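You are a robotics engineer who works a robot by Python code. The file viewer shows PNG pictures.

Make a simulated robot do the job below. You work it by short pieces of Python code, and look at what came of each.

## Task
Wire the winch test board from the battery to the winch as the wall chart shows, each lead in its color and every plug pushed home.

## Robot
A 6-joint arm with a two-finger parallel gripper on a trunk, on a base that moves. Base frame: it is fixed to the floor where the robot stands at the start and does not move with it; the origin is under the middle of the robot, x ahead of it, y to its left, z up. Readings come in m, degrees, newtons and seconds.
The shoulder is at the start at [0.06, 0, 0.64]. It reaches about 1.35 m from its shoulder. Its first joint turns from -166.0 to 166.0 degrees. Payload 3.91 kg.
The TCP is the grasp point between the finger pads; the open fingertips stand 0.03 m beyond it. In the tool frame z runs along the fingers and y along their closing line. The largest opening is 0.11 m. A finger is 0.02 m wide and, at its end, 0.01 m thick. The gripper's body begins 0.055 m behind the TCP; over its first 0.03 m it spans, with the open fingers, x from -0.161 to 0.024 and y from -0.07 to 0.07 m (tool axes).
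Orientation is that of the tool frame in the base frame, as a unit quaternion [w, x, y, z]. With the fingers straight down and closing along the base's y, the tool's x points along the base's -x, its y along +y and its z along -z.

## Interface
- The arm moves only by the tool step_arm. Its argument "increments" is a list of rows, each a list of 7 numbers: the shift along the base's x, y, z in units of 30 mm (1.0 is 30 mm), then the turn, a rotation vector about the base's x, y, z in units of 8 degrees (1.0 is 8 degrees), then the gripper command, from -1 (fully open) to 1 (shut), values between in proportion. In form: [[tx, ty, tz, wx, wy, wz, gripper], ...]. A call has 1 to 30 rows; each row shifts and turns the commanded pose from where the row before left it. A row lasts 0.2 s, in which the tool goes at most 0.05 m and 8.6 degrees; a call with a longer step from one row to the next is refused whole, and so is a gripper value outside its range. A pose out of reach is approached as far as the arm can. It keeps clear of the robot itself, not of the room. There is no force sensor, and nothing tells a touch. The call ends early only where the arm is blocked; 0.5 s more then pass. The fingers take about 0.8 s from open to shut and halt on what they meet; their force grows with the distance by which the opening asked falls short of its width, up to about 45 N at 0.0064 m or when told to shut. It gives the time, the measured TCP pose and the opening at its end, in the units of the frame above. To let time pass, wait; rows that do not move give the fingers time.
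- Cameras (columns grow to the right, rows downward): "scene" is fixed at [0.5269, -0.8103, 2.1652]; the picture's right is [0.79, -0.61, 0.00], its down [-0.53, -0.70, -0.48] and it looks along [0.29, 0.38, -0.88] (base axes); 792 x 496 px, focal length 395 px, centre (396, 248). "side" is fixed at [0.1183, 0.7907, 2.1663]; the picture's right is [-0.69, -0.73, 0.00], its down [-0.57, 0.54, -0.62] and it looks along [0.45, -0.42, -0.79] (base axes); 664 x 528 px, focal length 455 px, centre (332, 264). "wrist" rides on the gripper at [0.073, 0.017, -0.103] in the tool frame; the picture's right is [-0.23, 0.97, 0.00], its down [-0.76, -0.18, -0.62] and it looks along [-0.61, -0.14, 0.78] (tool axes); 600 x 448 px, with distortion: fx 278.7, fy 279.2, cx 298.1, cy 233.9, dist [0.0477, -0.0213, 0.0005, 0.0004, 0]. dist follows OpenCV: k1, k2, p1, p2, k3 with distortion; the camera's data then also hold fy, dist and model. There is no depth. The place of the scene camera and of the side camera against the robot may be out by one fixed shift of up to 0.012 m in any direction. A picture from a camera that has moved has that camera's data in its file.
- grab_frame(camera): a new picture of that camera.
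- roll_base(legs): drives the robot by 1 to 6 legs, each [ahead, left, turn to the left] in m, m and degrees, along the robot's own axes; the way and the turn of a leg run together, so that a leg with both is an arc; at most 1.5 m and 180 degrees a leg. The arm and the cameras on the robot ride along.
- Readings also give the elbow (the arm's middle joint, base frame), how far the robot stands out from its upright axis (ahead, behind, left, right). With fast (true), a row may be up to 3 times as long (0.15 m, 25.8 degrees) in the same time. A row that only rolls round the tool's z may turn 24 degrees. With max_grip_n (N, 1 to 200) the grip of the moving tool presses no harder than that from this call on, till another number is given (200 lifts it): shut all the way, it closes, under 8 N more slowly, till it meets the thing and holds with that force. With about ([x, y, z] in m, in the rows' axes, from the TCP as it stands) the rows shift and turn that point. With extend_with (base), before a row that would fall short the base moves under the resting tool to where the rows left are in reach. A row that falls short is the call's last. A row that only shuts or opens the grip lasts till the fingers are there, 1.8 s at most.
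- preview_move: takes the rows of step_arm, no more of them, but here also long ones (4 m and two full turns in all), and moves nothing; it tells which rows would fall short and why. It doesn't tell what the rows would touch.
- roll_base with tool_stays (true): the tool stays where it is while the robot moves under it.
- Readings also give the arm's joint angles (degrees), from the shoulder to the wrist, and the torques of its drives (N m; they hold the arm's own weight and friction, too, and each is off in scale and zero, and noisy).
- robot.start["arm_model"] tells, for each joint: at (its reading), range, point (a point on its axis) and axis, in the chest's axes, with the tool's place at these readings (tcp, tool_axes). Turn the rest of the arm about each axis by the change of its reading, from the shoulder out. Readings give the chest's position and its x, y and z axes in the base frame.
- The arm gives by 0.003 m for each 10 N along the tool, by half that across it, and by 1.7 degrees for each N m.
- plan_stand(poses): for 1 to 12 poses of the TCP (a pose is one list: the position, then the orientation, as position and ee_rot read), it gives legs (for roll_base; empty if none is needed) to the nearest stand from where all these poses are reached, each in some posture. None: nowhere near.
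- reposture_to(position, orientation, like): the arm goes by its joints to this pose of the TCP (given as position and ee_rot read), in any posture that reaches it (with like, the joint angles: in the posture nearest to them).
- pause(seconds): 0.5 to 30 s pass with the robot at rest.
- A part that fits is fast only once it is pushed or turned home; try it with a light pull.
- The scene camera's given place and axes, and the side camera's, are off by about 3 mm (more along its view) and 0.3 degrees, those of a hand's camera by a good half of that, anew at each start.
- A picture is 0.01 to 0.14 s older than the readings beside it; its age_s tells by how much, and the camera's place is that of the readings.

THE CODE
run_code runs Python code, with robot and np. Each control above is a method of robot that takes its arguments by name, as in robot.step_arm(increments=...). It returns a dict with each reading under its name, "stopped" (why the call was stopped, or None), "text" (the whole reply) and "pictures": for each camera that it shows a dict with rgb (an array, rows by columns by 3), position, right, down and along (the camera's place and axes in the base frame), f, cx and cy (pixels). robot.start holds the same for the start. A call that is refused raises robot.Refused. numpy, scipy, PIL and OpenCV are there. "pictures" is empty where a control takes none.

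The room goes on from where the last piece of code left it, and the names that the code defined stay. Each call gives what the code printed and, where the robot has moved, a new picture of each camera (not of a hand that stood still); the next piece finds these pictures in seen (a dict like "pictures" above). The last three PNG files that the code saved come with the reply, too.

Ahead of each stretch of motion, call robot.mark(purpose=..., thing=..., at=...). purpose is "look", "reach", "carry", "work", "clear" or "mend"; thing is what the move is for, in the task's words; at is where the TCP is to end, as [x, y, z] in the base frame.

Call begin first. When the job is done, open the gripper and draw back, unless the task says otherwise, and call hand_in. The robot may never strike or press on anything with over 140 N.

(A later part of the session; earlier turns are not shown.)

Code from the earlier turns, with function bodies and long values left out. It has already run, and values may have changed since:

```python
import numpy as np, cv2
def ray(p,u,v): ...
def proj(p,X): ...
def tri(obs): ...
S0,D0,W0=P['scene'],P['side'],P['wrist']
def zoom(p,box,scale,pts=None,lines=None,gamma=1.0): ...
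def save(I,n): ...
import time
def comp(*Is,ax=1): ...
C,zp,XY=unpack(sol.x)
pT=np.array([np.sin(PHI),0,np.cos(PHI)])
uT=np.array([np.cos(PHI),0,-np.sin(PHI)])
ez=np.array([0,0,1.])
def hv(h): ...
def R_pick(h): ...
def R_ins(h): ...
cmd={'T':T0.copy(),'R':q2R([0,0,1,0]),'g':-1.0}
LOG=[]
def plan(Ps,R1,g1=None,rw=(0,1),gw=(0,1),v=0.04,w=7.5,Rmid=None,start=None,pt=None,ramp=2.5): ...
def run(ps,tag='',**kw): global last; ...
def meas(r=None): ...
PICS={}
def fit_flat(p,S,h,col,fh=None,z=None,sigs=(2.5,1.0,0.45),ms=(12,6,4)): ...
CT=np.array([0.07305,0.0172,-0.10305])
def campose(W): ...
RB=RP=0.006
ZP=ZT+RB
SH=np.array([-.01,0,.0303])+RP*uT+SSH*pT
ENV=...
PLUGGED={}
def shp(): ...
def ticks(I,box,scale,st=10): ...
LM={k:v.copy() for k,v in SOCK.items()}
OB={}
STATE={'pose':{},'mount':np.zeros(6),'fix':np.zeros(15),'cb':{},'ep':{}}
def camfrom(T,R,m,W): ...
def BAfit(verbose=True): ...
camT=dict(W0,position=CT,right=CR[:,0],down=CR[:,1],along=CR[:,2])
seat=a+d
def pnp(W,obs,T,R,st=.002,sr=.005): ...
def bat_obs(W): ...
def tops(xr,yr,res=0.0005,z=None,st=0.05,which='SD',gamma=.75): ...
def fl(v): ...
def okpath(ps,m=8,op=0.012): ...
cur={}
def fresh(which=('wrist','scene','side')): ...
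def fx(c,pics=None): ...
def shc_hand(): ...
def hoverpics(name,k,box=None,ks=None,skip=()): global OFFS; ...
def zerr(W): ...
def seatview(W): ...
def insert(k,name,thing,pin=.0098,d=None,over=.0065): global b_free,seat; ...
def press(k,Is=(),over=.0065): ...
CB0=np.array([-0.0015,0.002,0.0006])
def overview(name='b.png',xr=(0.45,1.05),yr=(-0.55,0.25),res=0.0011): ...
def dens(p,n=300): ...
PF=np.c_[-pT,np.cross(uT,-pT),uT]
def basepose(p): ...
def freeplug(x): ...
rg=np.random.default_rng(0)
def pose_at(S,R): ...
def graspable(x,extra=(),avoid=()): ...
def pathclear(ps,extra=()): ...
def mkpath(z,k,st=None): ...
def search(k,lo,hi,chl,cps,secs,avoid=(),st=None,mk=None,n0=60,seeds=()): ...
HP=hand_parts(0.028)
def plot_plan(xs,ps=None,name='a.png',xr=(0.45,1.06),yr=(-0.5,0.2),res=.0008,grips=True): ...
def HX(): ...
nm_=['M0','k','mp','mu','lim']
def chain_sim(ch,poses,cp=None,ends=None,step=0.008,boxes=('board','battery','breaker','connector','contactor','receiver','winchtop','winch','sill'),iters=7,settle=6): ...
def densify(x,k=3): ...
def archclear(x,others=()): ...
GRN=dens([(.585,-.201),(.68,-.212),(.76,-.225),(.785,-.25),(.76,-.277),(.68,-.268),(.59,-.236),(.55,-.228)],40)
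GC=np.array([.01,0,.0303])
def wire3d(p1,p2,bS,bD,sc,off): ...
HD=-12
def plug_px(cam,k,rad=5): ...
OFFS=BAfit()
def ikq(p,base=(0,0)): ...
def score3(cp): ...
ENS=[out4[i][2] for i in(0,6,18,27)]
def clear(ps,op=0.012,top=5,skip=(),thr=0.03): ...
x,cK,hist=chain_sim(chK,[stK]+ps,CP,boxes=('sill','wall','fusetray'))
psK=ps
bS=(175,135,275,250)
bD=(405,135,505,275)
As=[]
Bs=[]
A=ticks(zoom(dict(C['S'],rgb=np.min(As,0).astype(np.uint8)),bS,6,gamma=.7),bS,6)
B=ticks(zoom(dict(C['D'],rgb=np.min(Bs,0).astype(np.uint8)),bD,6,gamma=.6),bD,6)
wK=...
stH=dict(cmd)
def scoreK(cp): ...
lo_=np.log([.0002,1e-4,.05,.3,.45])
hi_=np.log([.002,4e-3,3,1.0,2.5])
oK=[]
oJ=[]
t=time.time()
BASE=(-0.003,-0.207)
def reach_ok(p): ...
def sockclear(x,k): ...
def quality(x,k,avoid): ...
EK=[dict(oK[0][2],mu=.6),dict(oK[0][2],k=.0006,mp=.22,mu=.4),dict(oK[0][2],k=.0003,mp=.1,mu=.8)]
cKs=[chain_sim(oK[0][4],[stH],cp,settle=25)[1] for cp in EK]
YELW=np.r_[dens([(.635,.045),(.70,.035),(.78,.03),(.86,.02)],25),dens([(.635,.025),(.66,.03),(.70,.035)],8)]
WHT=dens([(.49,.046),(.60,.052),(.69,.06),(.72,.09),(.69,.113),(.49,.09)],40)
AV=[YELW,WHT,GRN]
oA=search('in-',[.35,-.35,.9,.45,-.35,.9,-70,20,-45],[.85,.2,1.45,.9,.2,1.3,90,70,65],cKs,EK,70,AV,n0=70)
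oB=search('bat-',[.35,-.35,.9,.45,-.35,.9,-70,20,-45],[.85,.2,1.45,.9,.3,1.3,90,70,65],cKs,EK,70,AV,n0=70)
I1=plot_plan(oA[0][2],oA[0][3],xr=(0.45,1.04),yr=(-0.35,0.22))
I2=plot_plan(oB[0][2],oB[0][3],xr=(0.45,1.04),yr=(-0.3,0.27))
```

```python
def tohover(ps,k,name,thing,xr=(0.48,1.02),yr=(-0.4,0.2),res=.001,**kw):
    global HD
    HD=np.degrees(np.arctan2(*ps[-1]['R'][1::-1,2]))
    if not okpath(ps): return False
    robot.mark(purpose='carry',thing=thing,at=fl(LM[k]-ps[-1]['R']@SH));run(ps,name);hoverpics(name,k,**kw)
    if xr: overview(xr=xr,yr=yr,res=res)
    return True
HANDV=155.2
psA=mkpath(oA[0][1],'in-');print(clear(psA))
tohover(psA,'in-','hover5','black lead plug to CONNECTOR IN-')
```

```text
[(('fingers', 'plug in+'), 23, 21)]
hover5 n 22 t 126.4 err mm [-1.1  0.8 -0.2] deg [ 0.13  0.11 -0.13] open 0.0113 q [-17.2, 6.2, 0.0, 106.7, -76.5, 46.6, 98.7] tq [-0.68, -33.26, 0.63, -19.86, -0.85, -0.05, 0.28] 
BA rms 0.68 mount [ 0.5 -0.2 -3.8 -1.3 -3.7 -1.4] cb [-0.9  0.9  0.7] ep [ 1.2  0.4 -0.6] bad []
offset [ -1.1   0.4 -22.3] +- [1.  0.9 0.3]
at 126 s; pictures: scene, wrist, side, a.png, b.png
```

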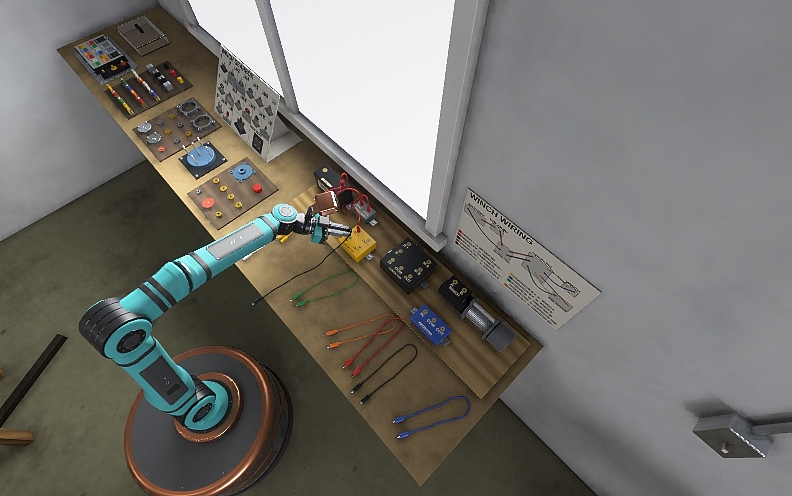

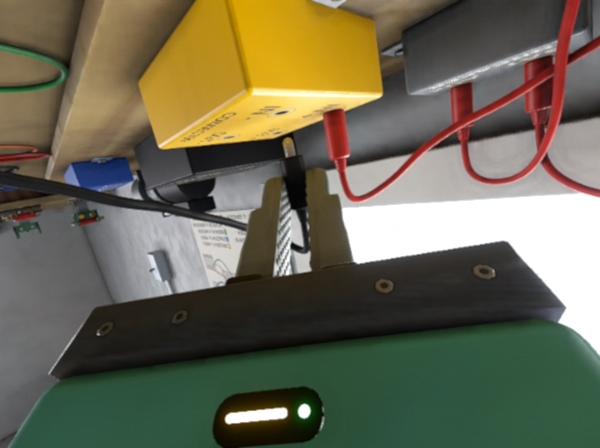

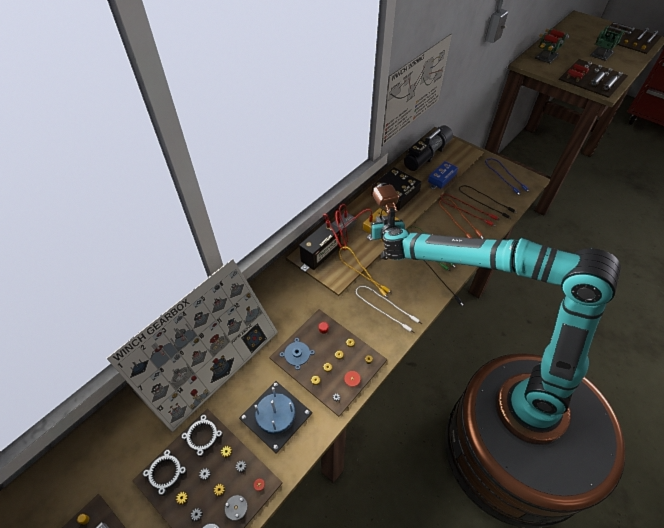

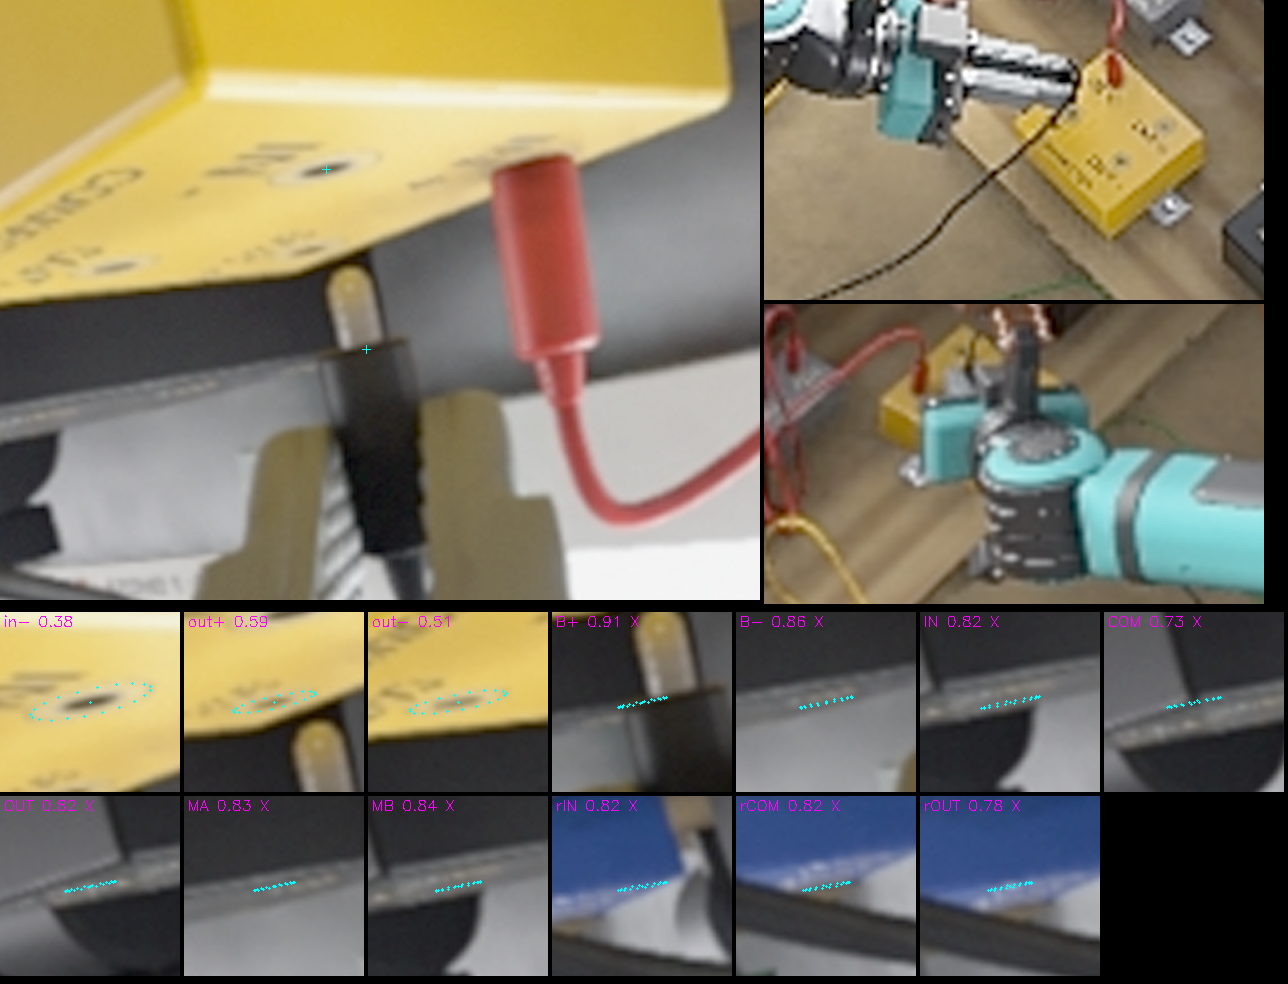

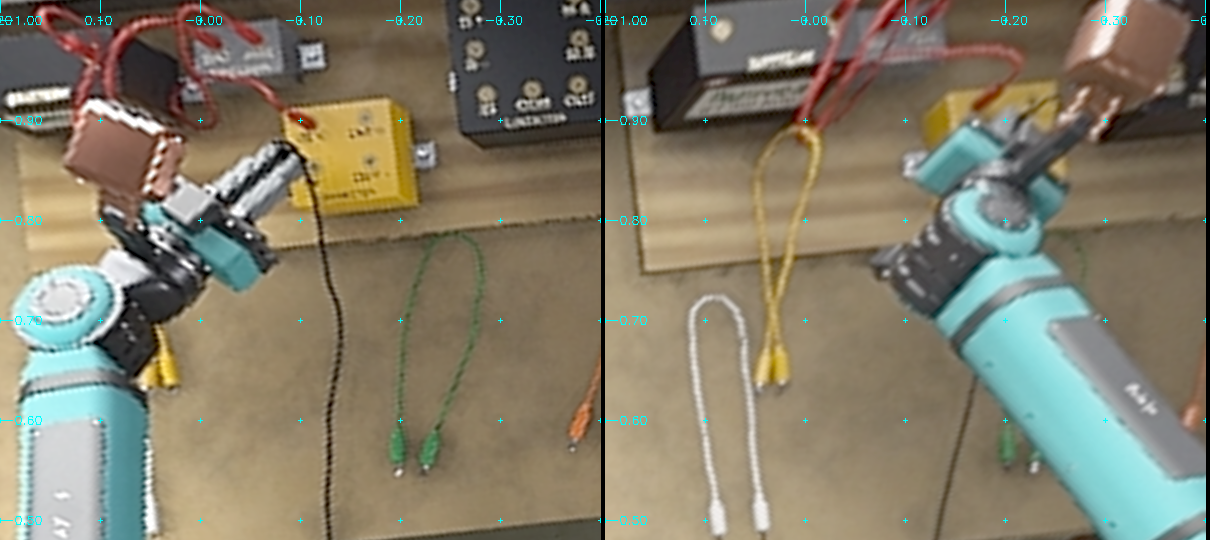

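```python
fresh();bS=(240,215,365,320);bD=(395,235,485,320)
A=ticks(zoom(fx('S'),bS,6,gamma=.6),bS,6);B=ticks(zoom(fx('D'),bD,7,gamma=.45),bD,7);save(comp(A,B),'a.png')
```

```text
at 126 s; pictures: a.png
```

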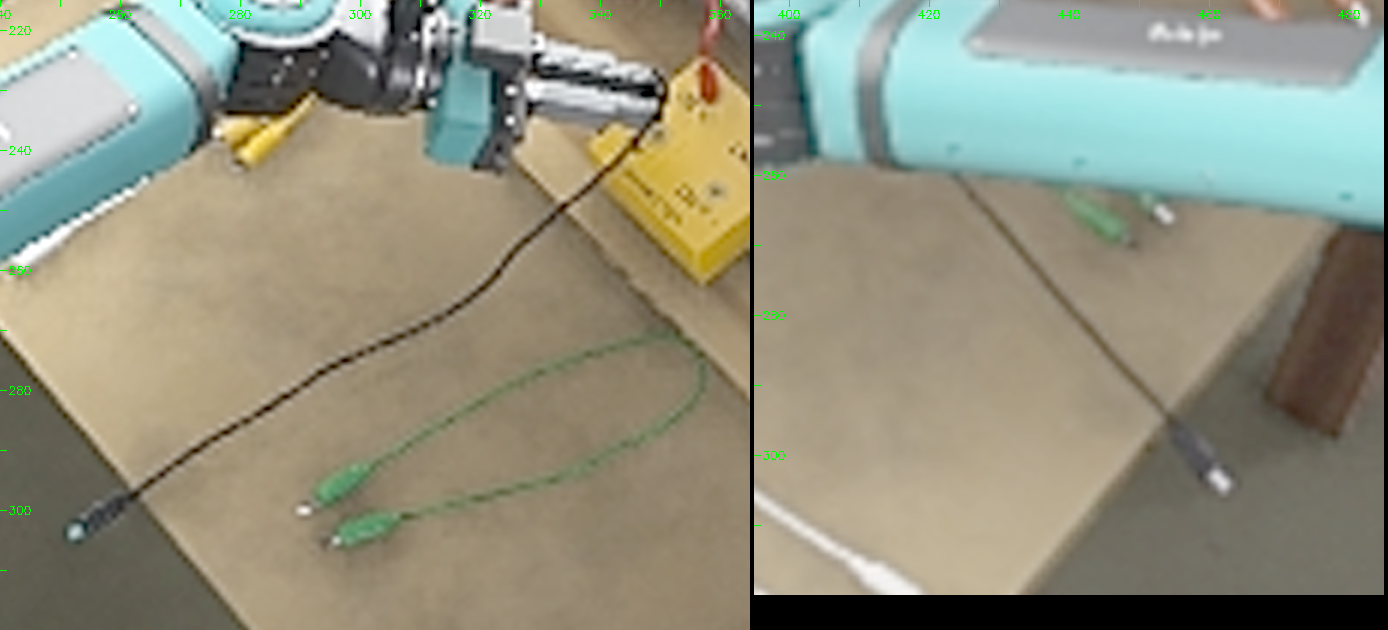

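```python
print(tri([(C['S'],240+82/6,215+527/6),(C['D'],395+451/7,235+465/7)]),tri([(C['S'],240+122/6,215+502/6),(C['D'],395+422/7,235+428/7)]))
a=shp();top=a+[.035,.01,.135];d,_=OFFS('hover5','in-',shc_hand());back=a+d+[0,0,.022]
p1=plan([a+[0,0,.06],top],cmd['R'],v=.03);p2=plan([back+[0,0,.06],back],cmd['R'],v=.03,start=p1[-1]);ps=p1+p2
if okpath(ps):
    robot.mark(purpose='mend',thing='draw the free black plug onto the bench',at=fl(ps[-1]['T']))
    run(ps,'hover6');hoverpics('hover6','in-',ks=['in-','out+','out-']);overview(xr=(0.42,0.9),yr=(-0.3,0.1),res=.001)
```

```text
(array([ 0.4431, -0.1249,  0.8586]), [3.3, 3.3]) (array([ 0.4671, -0.1283,  0.8634]), [1.1, 1.1])
hover6 n 16 t 130.0 err mm [-5.4  1.1  2.1] deg [0.13 0.01 0.04] open 0.0113 q [-17.4, 5.8, 0.0, 107.1, -76.6, 46.7, 98.9] tq [-0.06, -32.51, 1.14, -19.2, -0.78, -0.07, 0.29] 
BA rms 0.7 mount [ 0.5 -0.2 -3.8 -1.3 -3.5 -1.4] cb [-2.5  1.2  1.1] ep [ 1.   0.6 -0.3] bad []
offset [  3.2  -0.6 -22.6] +- [1.  0.9 0.3]
at 130 s; pictures: scene, wrist, side, a.png, b.png
```

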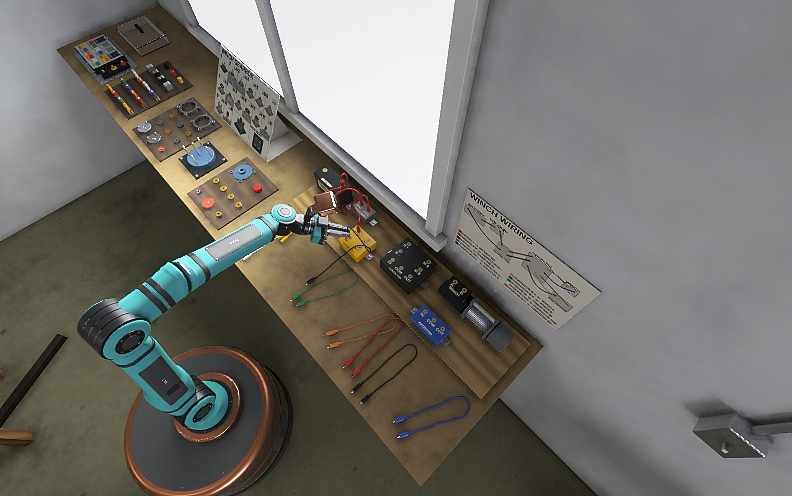

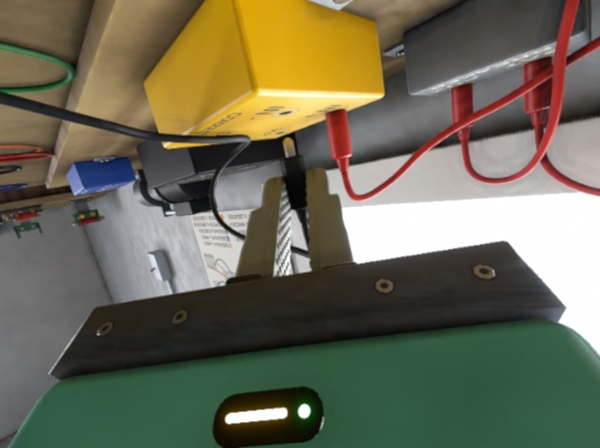

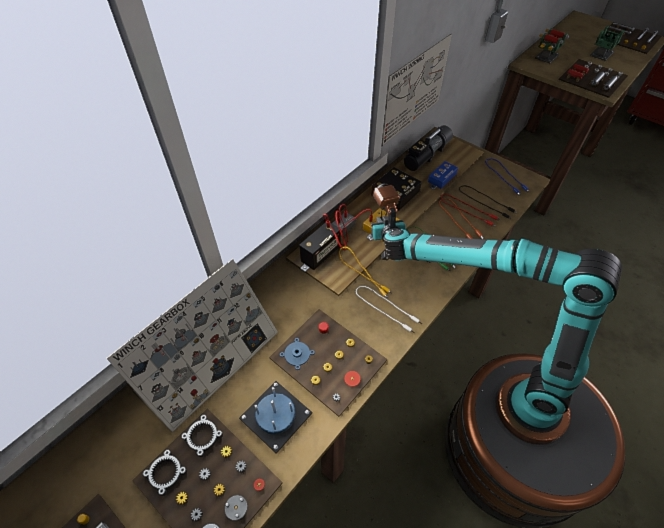

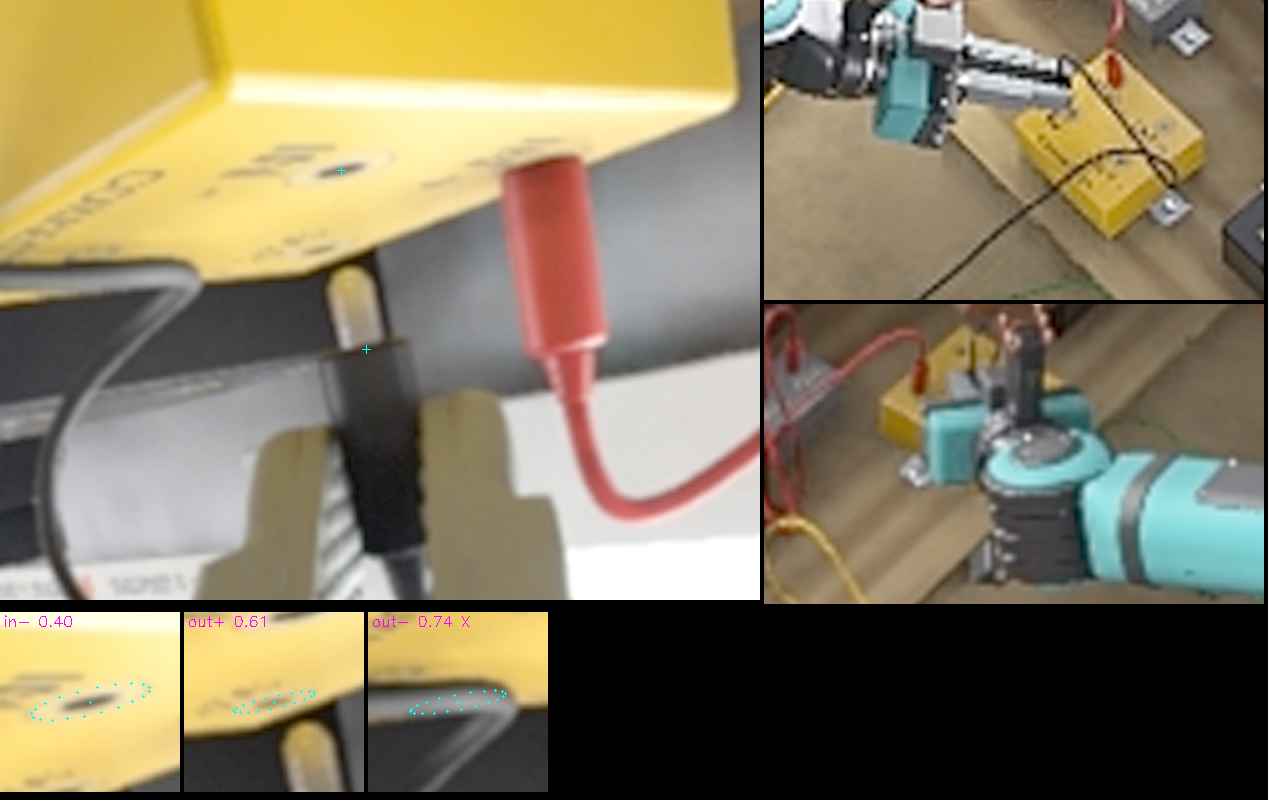

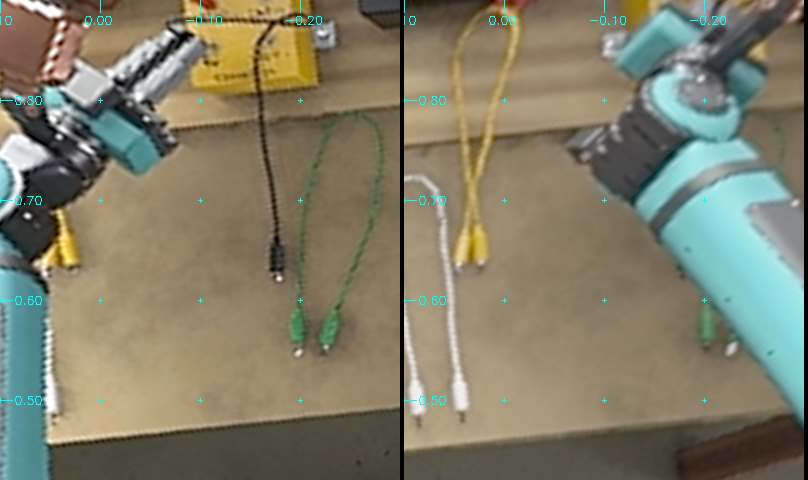

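```python
def addplugs(name,ks,sig=.6,rad=4):
    tl=[];cam=PICS[name]['cam']
    for k in ks:
        uv,q,dd,I=plug_px(cam,k,rad);print(name,k,round(q,2),dd.round(1));tl.append(I)
        OB[(name,k)]=(uv,max(sig*.6,sig*.11/np.linalg.norm(LM[k]-cam['position'])))
    return comp(*tl)
save(comp(addplugs('hover5',['in+','brk aux','brk bat']),addplugs('hover6',['in+','brk aux','brk bat'])),'a.png')
OFFS=BAfit();print(OFFS('hover5','in-',shc_hand()),OFFS('hover6','in-',shc_hand()))
```

```text
hover5 in+ 1.66 [-1.1  0.9]
hover5 brk aux 1.74 [-0.4  0.6]
hover5 brk bat 1.67 [0.3 0.6]
hover6 in+ 1.68 [-1.2  1. ]
hover6 brk aux 1.8 [0.2 0.8]
hover6 brk bat 1.73 [1.3 1. ]
BA rms 0.73 mount [ 0.4 -0.3 -4.3 -0.2 -2.6 -2.1] cb [-2.4  1.2  1. ] ep [ 1.7  0.1 -0.6] bad []
(array([-0.0012,  0.0004, -0.0223]), array([0.0004, 0.0004, 0.0001])) (array([ 0.0024, -0.0001, -0.0224]), array([0.0005, 0.0004, 0.0001]))
at 130 s; pictures: a.png
```

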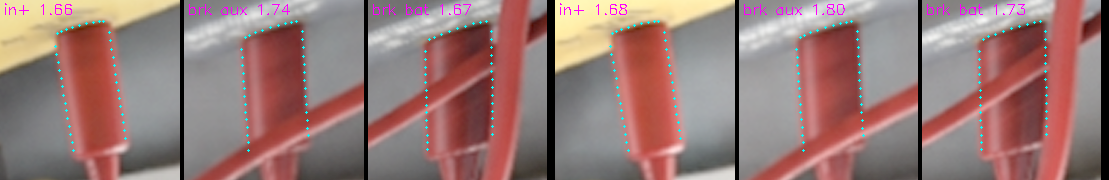

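```python
u0=np.array([-.01,0,.0303])@uT+RP
order=['bat+','brk bat','in+','brk aux'];i=0;acc={k:[] for k in order}
for l in LOG:
    if l['tag'] in('home1','home1b','pull1','home','pull','ease'):
        T,R=meas(l['r']);k=min(order,key=lambda k:np.linalg.norm(LM[k]-(T+R@SH)));Xt=R.T@(LM[k]-T);acc[k].append([(Xt@uT-u0)*1e3,Xt[1]*1e3])
for k in order: print(k,np.round(acc[k],1).tolist(),np.mean(acc[k],0).round(2))
Wh=PICS['half1']['wrist'];T,R,e=pnp(Wh,bat_obs(Wh),*campose(Wh));Xt=R.T@(LM['bat+']-T);print('half1 by landmarks',(Xt@uT-u0)*1e3,Xt[1]*1e3,e)
print('model',(HX()@uT-u0)*1e3,HX()[1]*1e3)
```

```text
bat+ [[0.9, -1.2], [0.8, -1.2], [1.1, -1.2]] [ 0.95 -1.23]
brk bat [[1.0, -0.7], [1.9, -0.4]] [ 1.47 -0.52]
in+ [[1.1, -1.0], [1.2, -0.9]] [ 1.13 -0.97]
brk aux [[0.3, -1.7], [0.4, -1.7], [0.4, -1.8], [0.5, -1.7]] [ 0.4  -1.75]
half1 by landmarks 1.934375656073583 -0.3896478866591332 [-0.1  0.4 -0.1 -0.3  0.7 -0.5 -0.5  0.2]
model 0.5999999999999999 -0.36519608584153346
at 130 s; pictures: none, as the robot has not moved
```

```python
MH=STATE['mount'].copy();camH=camfrom(np.zeros(3),np.eye(3),MH,W0);AH=np.c_[camH['right'],camH['down'],camH['along']]
def shc_hand():
    v=HANDV+2.0;o,d=ray(camH,292.9+.21*(v-164),v);X=o+d*((u0+.0013)-o@uT)/(d@uT);return AH.T@(X-o)
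def HX():
    c=camfrom(np.zeros(3),np.eye(3),STATE['mount'],W0);return c['position']+np.c_[c['right'],c['down'],c['along']]@shc_hand()
def insert(k,name,thing,pin=.0098,d=None,over=.0085):
    global seat,b_free,DHX
    if d is None: d,sg=OFFS(name,k,shc_hand())
    print('d',(d*1e3).round(1))
    T,R=PICS[name]['tool'];b_free=(T+R@SH-shp())[2];seat=shp()+d
    robot.mark(purpose='work',thing='push home '+thing,at=fl(cmd['T']+d))
    ps=plan([seat+[0,0,pin+.006],seat+[0,0,pin+.003],seat+[0,0,pin-.0085]],cmd['R'],v=.006,ramp=1.5)
    r=run(ps,'half');fresh(['wrist']);Wa=cur['wrist'];lag=(zerr(Wa)[2]-b_free)*1e3;print('lag',lag.round(1))
    if r['stopped'] or lag>6.0: save(seatview(Wa),'a.png');print('NOT ENTERED?');return False
    return press(k,[seatview(Wa)],over)
def seatview(W):
    v=HANDV+2;return zoom(dict(camT,rgb=W['rgb']),(250,v-26,336,v+26),5.5,None,None,.6)
insert('in-','hover6','black plug in CONNECTOR IN-')
bS=(290,215,380,305);save(comp(ticks(zoom(fx('S'),bS,7,gamma=.6),bS,7),tops((0.56,0.9),(-0.3,-0.05),.0005,which='S')),'b.png')
```

```text
d [  3.   -0.6 -22.5]
half n 6 t 131.7 err mm [-3.2  1.4  2.8] deg [-0.06 -0.27 -0.04] open 0.0113 q [-17.2, 6.8, 0.0, 108.0, -78.9, 46.2, 101.8] tq [-0.97, -26.64, 1.18, -14.3, 0.47, -0.22, 0.28] 
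lag 3.1
home n 4 t 132.6 err mm [-4.5  2.   8.2] deg [-0.3  -0.72 -0.08] open 0.0113 q [-17.3, 7.1, 0.0, 108.5, -80.2, 46.2, 103.3] tq [-0.46, -18.52, 1.37, -8.38, 1.75, -0.73, 0.38] 
gap -0.4
pull n 4 t 133.5 err mm [-2.2 -0.2  0.4] deg [ 0.06  0.56 -0.24] open 0.0113 q [-17.3, 7.0, 0.0, 107.9, -77.9, 46.5, 101.0] tq [-2.06, -37.27, 1.17, -23.74, -1.92, -0.88, 0.48] 
gap in pull 0.4
at 134 s; pictures: scene, wrist, side, a.png, b.png
```

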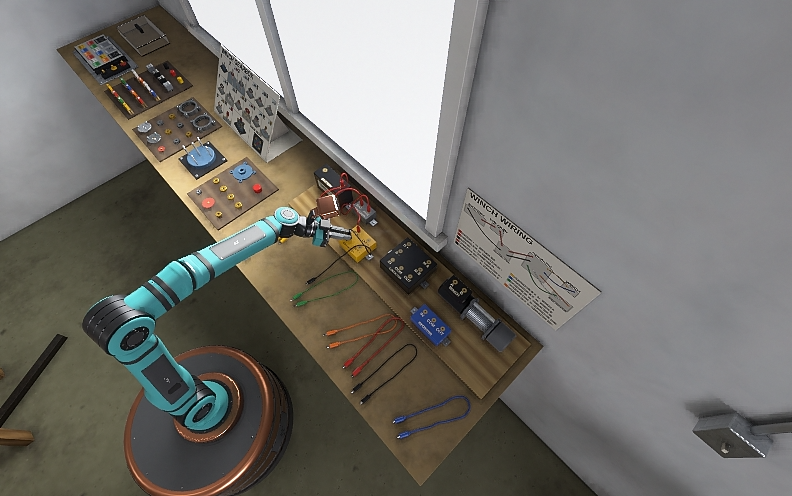

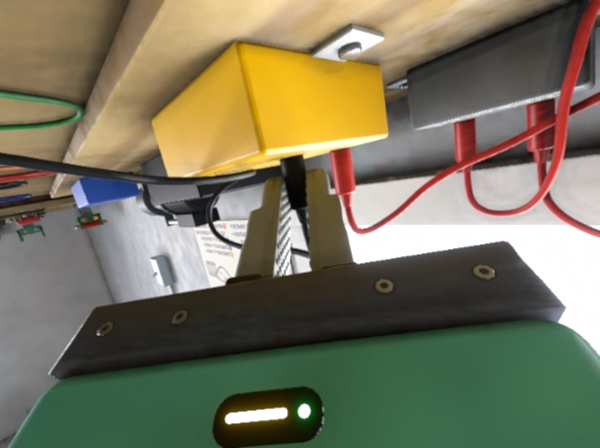

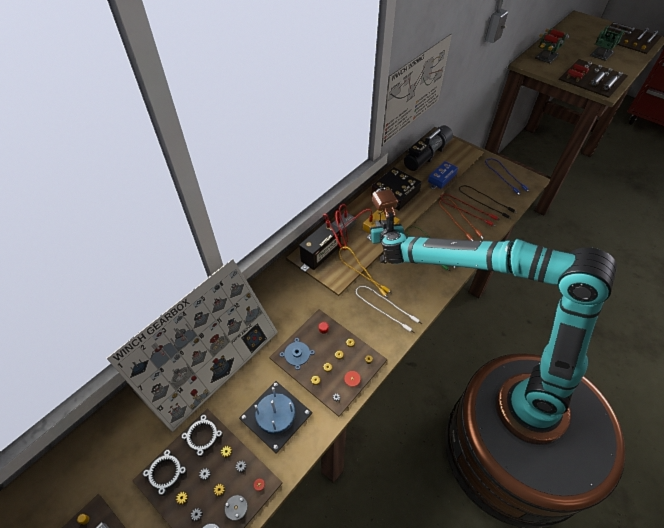

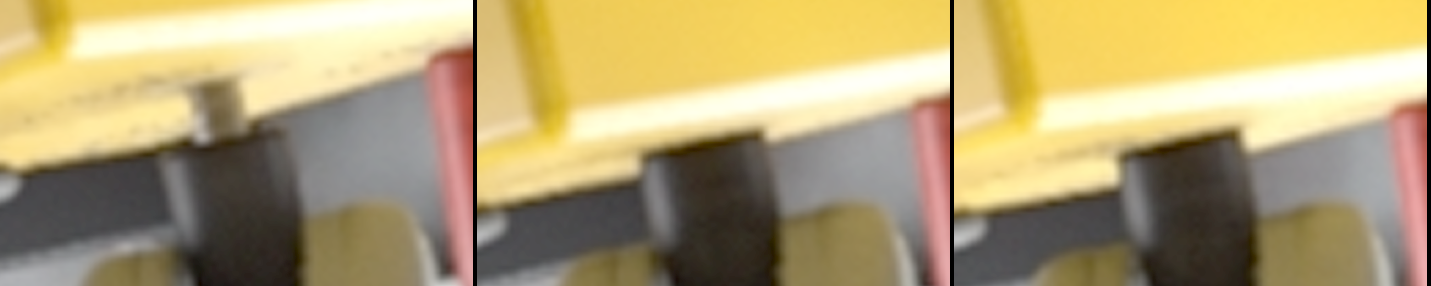

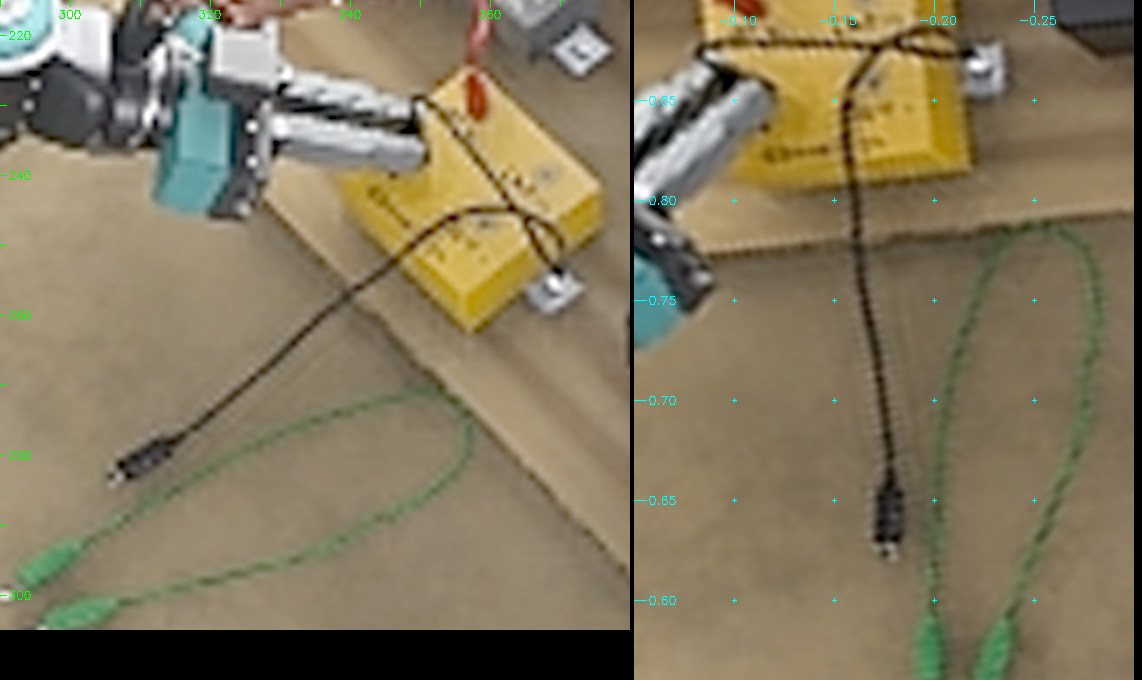

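```python
import inspect
import types
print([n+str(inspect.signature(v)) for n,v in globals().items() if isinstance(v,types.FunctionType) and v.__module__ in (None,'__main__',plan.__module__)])
print('SH',SH,'pT',pT,'uT',uT,'u0',u0,'HANDV',HANDV,'CB0',CB0,'cmd',cmd,'CT',CT)
print('ENV',{k:np.round(v,3).tolist() for k,v in ENV.items()})
print({k:v.round(4).tolist() for k,v in LM.items()})
print(PLUGGED.keys(),ENS,EK)
fresh()
```

```text
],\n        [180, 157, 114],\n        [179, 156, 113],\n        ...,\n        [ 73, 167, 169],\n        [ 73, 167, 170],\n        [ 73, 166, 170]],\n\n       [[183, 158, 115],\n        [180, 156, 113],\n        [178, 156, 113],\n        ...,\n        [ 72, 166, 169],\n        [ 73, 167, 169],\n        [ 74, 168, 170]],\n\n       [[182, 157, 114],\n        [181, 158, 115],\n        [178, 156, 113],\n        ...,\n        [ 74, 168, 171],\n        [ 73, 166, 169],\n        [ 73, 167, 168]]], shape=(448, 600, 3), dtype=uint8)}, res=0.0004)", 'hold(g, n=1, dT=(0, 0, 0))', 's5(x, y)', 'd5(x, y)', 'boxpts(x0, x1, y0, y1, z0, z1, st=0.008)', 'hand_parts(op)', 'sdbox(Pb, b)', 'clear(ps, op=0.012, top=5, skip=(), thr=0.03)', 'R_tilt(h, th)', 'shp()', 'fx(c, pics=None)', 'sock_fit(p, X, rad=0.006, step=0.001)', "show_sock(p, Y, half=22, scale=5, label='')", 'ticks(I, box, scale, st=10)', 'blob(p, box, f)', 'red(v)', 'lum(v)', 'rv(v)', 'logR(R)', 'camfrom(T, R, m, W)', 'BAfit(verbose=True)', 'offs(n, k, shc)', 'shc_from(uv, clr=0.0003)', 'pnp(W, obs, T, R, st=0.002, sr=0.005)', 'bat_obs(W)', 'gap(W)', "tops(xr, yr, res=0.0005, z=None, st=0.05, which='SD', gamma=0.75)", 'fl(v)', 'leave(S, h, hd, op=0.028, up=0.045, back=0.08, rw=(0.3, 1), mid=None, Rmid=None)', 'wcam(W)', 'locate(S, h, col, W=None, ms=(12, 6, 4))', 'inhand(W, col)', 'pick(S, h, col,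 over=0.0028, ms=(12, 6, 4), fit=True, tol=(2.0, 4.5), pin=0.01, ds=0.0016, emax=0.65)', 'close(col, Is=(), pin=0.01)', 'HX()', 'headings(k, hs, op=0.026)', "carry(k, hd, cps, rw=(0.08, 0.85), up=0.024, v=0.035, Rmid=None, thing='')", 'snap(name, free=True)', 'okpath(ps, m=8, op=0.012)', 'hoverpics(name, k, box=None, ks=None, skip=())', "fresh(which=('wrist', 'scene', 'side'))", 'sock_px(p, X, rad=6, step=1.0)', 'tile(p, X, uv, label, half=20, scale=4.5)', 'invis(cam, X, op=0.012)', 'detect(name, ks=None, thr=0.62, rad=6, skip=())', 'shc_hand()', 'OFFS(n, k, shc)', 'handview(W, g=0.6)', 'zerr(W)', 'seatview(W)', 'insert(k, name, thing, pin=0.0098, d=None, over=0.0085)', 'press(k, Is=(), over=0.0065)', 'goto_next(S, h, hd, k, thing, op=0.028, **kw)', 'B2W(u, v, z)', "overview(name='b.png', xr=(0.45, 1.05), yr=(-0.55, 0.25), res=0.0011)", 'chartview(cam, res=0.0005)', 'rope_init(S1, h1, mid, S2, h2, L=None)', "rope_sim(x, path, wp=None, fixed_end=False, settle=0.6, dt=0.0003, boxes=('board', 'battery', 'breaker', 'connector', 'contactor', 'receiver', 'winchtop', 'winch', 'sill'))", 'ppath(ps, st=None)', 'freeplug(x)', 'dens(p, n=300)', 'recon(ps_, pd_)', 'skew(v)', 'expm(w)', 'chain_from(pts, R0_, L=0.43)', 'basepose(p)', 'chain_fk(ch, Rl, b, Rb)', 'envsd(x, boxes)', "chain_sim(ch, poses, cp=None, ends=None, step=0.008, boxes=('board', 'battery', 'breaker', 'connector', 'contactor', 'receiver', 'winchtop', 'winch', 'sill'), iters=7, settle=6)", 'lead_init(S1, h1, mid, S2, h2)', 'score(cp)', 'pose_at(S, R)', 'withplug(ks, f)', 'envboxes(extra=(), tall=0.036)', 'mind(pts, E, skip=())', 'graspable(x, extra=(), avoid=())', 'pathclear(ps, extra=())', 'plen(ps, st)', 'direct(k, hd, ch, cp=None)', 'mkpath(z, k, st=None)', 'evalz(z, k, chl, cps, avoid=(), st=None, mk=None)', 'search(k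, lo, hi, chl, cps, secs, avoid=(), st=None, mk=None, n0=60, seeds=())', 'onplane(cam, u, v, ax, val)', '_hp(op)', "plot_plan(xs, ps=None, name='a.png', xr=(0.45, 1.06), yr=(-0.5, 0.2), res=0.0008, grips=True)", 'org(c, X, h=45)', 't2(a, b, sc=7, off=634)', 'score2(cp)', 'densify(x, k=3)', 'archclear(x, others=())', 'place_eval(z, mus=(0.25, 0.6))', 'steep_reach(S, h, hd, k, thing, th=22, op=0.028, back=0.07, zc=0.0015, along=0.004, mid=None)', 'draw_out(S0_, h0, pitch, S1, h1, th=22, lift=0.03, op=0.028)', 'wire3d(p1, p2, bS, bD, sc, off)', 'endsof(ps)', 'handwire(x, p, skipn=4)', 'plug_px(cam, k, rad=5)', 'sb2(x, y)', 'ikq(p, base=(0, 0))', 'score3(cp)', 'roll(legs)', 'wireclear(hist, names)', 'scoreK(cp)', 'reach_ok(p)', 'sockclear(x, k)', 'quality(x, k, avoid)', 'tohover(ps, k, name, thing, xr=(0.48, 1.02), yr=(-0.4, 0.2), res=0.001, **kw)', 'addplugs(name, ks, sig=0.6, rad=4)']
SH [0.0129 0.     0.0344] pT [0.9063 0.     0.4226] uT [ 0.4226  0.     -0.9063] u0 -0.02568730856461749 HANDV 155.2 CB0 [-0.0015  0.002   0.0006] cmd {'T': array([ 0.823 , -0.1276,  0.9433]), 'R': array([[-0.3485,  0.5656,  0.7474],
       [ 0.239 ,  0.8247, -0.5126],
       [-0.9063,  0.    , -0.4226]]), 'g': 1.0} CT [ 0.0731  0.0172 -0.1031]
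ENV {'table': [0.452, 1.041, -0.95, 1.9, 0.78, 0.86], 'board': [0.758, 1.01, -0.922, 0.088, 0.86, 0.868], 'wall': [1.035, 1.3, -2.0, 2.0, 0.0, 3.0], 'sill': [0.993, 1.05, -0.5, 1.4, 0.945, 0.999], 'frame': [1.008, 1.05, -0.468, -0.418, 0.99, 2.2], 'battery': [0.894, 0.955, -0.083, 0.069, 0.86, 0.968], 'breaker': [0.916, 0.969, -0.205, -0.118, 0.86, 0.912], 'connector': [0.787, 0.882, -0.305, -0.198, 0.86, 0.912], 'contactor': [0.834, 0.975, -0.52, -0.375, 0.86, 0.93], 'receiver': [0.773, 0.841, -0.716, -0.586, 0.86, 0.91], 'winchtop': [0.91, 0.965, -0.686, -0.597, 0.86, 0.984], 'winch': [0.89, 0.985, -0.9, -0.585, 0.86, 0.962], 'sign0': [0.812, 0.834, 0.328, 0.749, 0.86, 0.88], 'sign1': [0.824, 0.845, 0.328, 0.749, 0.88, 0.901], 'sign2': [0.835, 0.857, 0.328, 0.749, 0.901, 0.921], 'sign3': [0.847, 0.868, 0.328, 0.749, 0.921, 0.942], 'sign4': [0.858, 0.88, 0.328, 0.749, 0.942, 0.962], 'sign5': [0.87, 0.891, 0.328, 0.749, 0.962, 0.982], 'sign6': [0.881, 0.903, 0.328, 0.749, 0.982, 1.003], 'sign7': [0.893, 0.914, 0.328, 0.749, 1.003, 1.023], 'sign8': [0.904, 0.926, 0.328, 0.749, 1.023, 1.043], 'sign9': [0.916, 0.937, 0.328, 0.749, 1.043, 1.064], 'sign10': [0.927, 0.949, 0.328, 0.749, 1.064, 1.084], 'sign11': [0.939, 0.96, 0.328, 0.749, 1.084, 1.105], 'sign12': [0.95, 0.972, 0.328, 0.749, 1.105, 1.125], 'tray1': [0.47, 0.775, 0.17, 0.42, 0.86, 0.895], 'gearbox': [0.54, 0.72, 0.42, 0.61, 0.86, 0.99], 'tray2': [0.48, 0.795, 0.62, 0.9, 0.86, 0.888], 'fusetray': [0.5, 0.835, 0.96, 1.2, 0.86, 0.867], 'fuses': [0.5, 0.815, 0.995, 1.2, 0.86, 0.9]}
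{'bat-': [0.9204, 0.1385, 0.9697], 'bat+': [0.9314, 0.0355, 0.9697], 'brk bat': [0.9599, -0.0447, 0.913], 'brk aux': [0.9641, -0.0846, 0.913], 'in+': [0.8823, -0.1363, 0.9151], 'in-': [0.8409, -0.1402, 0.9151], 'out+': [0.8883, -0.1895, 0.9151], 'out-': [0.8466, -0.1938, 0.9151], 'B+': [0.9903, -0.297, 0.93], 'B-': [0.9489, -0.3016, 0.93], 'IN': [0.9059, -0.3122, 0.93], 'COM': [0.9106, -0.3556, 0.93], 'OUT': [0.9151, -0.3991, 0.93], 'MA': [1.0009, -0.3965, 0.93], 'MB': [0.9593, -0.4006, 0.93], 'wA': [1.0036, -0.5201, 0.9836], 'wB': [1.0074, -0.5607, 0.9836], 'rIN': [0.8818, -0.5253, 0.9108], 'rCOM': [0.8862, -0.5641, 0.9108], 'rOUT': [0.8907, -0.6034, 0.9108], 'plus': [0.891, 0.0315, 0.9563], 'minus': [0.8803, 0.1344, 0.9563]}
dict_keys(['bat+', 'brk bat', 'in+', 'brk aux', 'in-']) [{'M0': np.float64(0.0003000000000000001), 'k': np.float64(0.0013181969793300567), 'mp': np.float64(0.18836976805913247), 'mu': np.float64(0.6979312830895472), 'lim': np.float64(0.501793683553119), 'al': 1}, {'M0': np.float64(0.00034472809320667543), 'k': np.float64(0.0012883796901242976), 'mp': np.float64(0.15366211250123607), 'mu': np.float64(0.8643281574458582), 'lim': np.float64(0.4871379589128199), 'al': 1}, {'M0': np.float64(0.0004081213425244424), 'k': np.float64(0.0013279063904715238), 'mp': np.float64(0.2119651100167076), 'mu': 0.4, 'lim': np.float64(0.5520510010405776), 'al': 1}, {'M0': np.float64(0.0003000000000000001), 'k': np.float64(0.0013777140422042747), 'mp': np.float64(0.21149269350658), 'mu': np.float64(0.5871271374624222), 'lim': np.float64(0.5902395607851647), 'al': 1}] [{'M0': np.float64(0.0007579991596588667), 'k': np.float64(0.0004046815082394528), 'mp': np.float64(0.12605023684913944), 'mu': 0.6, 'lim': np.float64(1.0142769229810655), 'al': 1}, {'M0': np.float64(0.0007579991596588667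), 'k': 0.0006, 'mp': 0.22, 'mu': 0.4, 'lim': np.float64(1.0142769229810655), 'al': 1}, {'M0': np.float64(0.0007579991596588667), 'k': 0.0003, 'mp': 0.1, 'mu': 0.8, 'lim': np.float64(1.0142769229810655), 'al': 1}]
at 134 s; pictures: none, as the robot has not moved
```

```python
save(cur['scene']['rgb'],'s.png');save(cur['wrist']['rgb'],'w.png')
overview(xr=(0.45,1.05),yr=(-0.55,0.25))
```

```text
at 134 s; pictures: s.png, w.png, b.png
```

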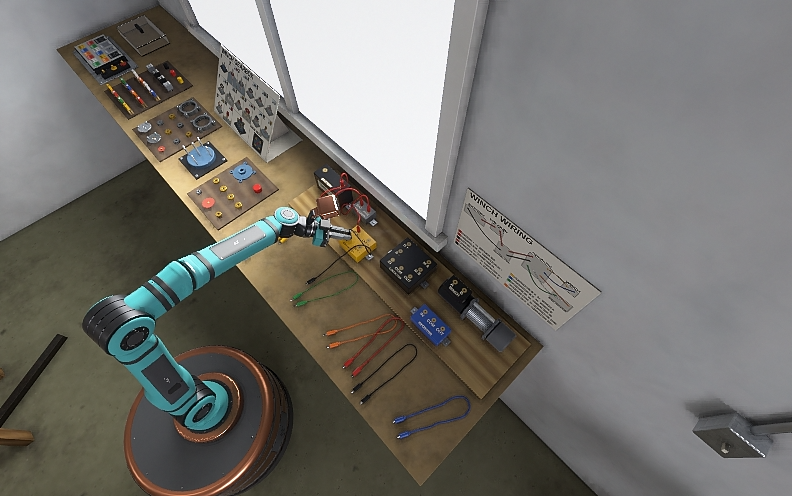

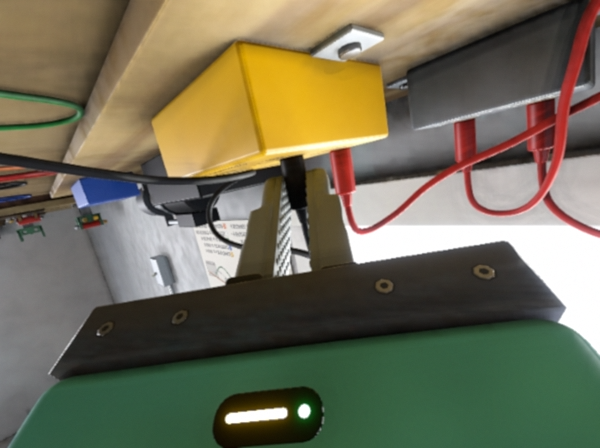

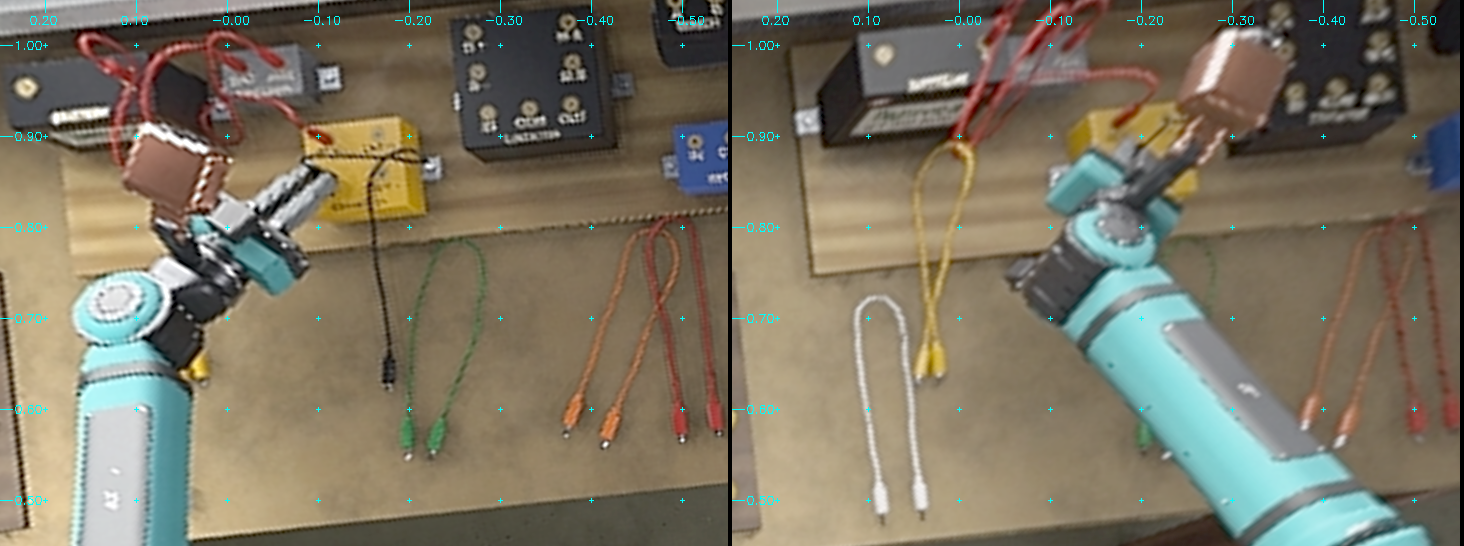

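```python
SH65=SH.copy();pT65=pT.copy();uT65=uT.copy()
def R_tilt(h,th):
    t=np.radians(th);z=np.sin(t)*hv(h)-np.cos(t)*ez;x=-np.cos(t)*hv(h)-np.sin(t)*ez
    return np.c_[x,np.cross(z,x),z]
print(np.abs(R_tilt(10,-25)-R_pick(10)).max(),np.abs(R_tilt(10,65)-R_ins(10)).max())
print(PF,GC,HP.keys())
Sb=np.array([.630,-.177,ZP])
cS=fx('S');print(fit_flat(cS,Sb,0,'black',ms=(5,4,3),sigs=(1,.8,.6)))
u,v=proj(cS,[.75,-.18,.9])[0]
save(comp(zoom(cS,(u-60,v-45,u+60,v+45),7,gamma=.65),zoom(dict(camT,rgb=cur['wrist']['rgb']),(140,120,380,300),3.5,gamma=.65)),'a.png')
```

```text
1.1102230246251565e-16 1.1102230246251565e-16
[[-0.9063 -0.      0.4226]
 [-0.      1.      0.    ]
 [-0.4226  0.     -0.9063]] [0.01   0.     0.0303] dict_keys(['fingers', 'body', 'wrist', 'housing', 'camera'])
(array([ 0.6284, -0.1786,  0.866 ]), np.float64(1.2049824954535704), 0.40023658390078165)
at 134 s; pictures: a.png
```

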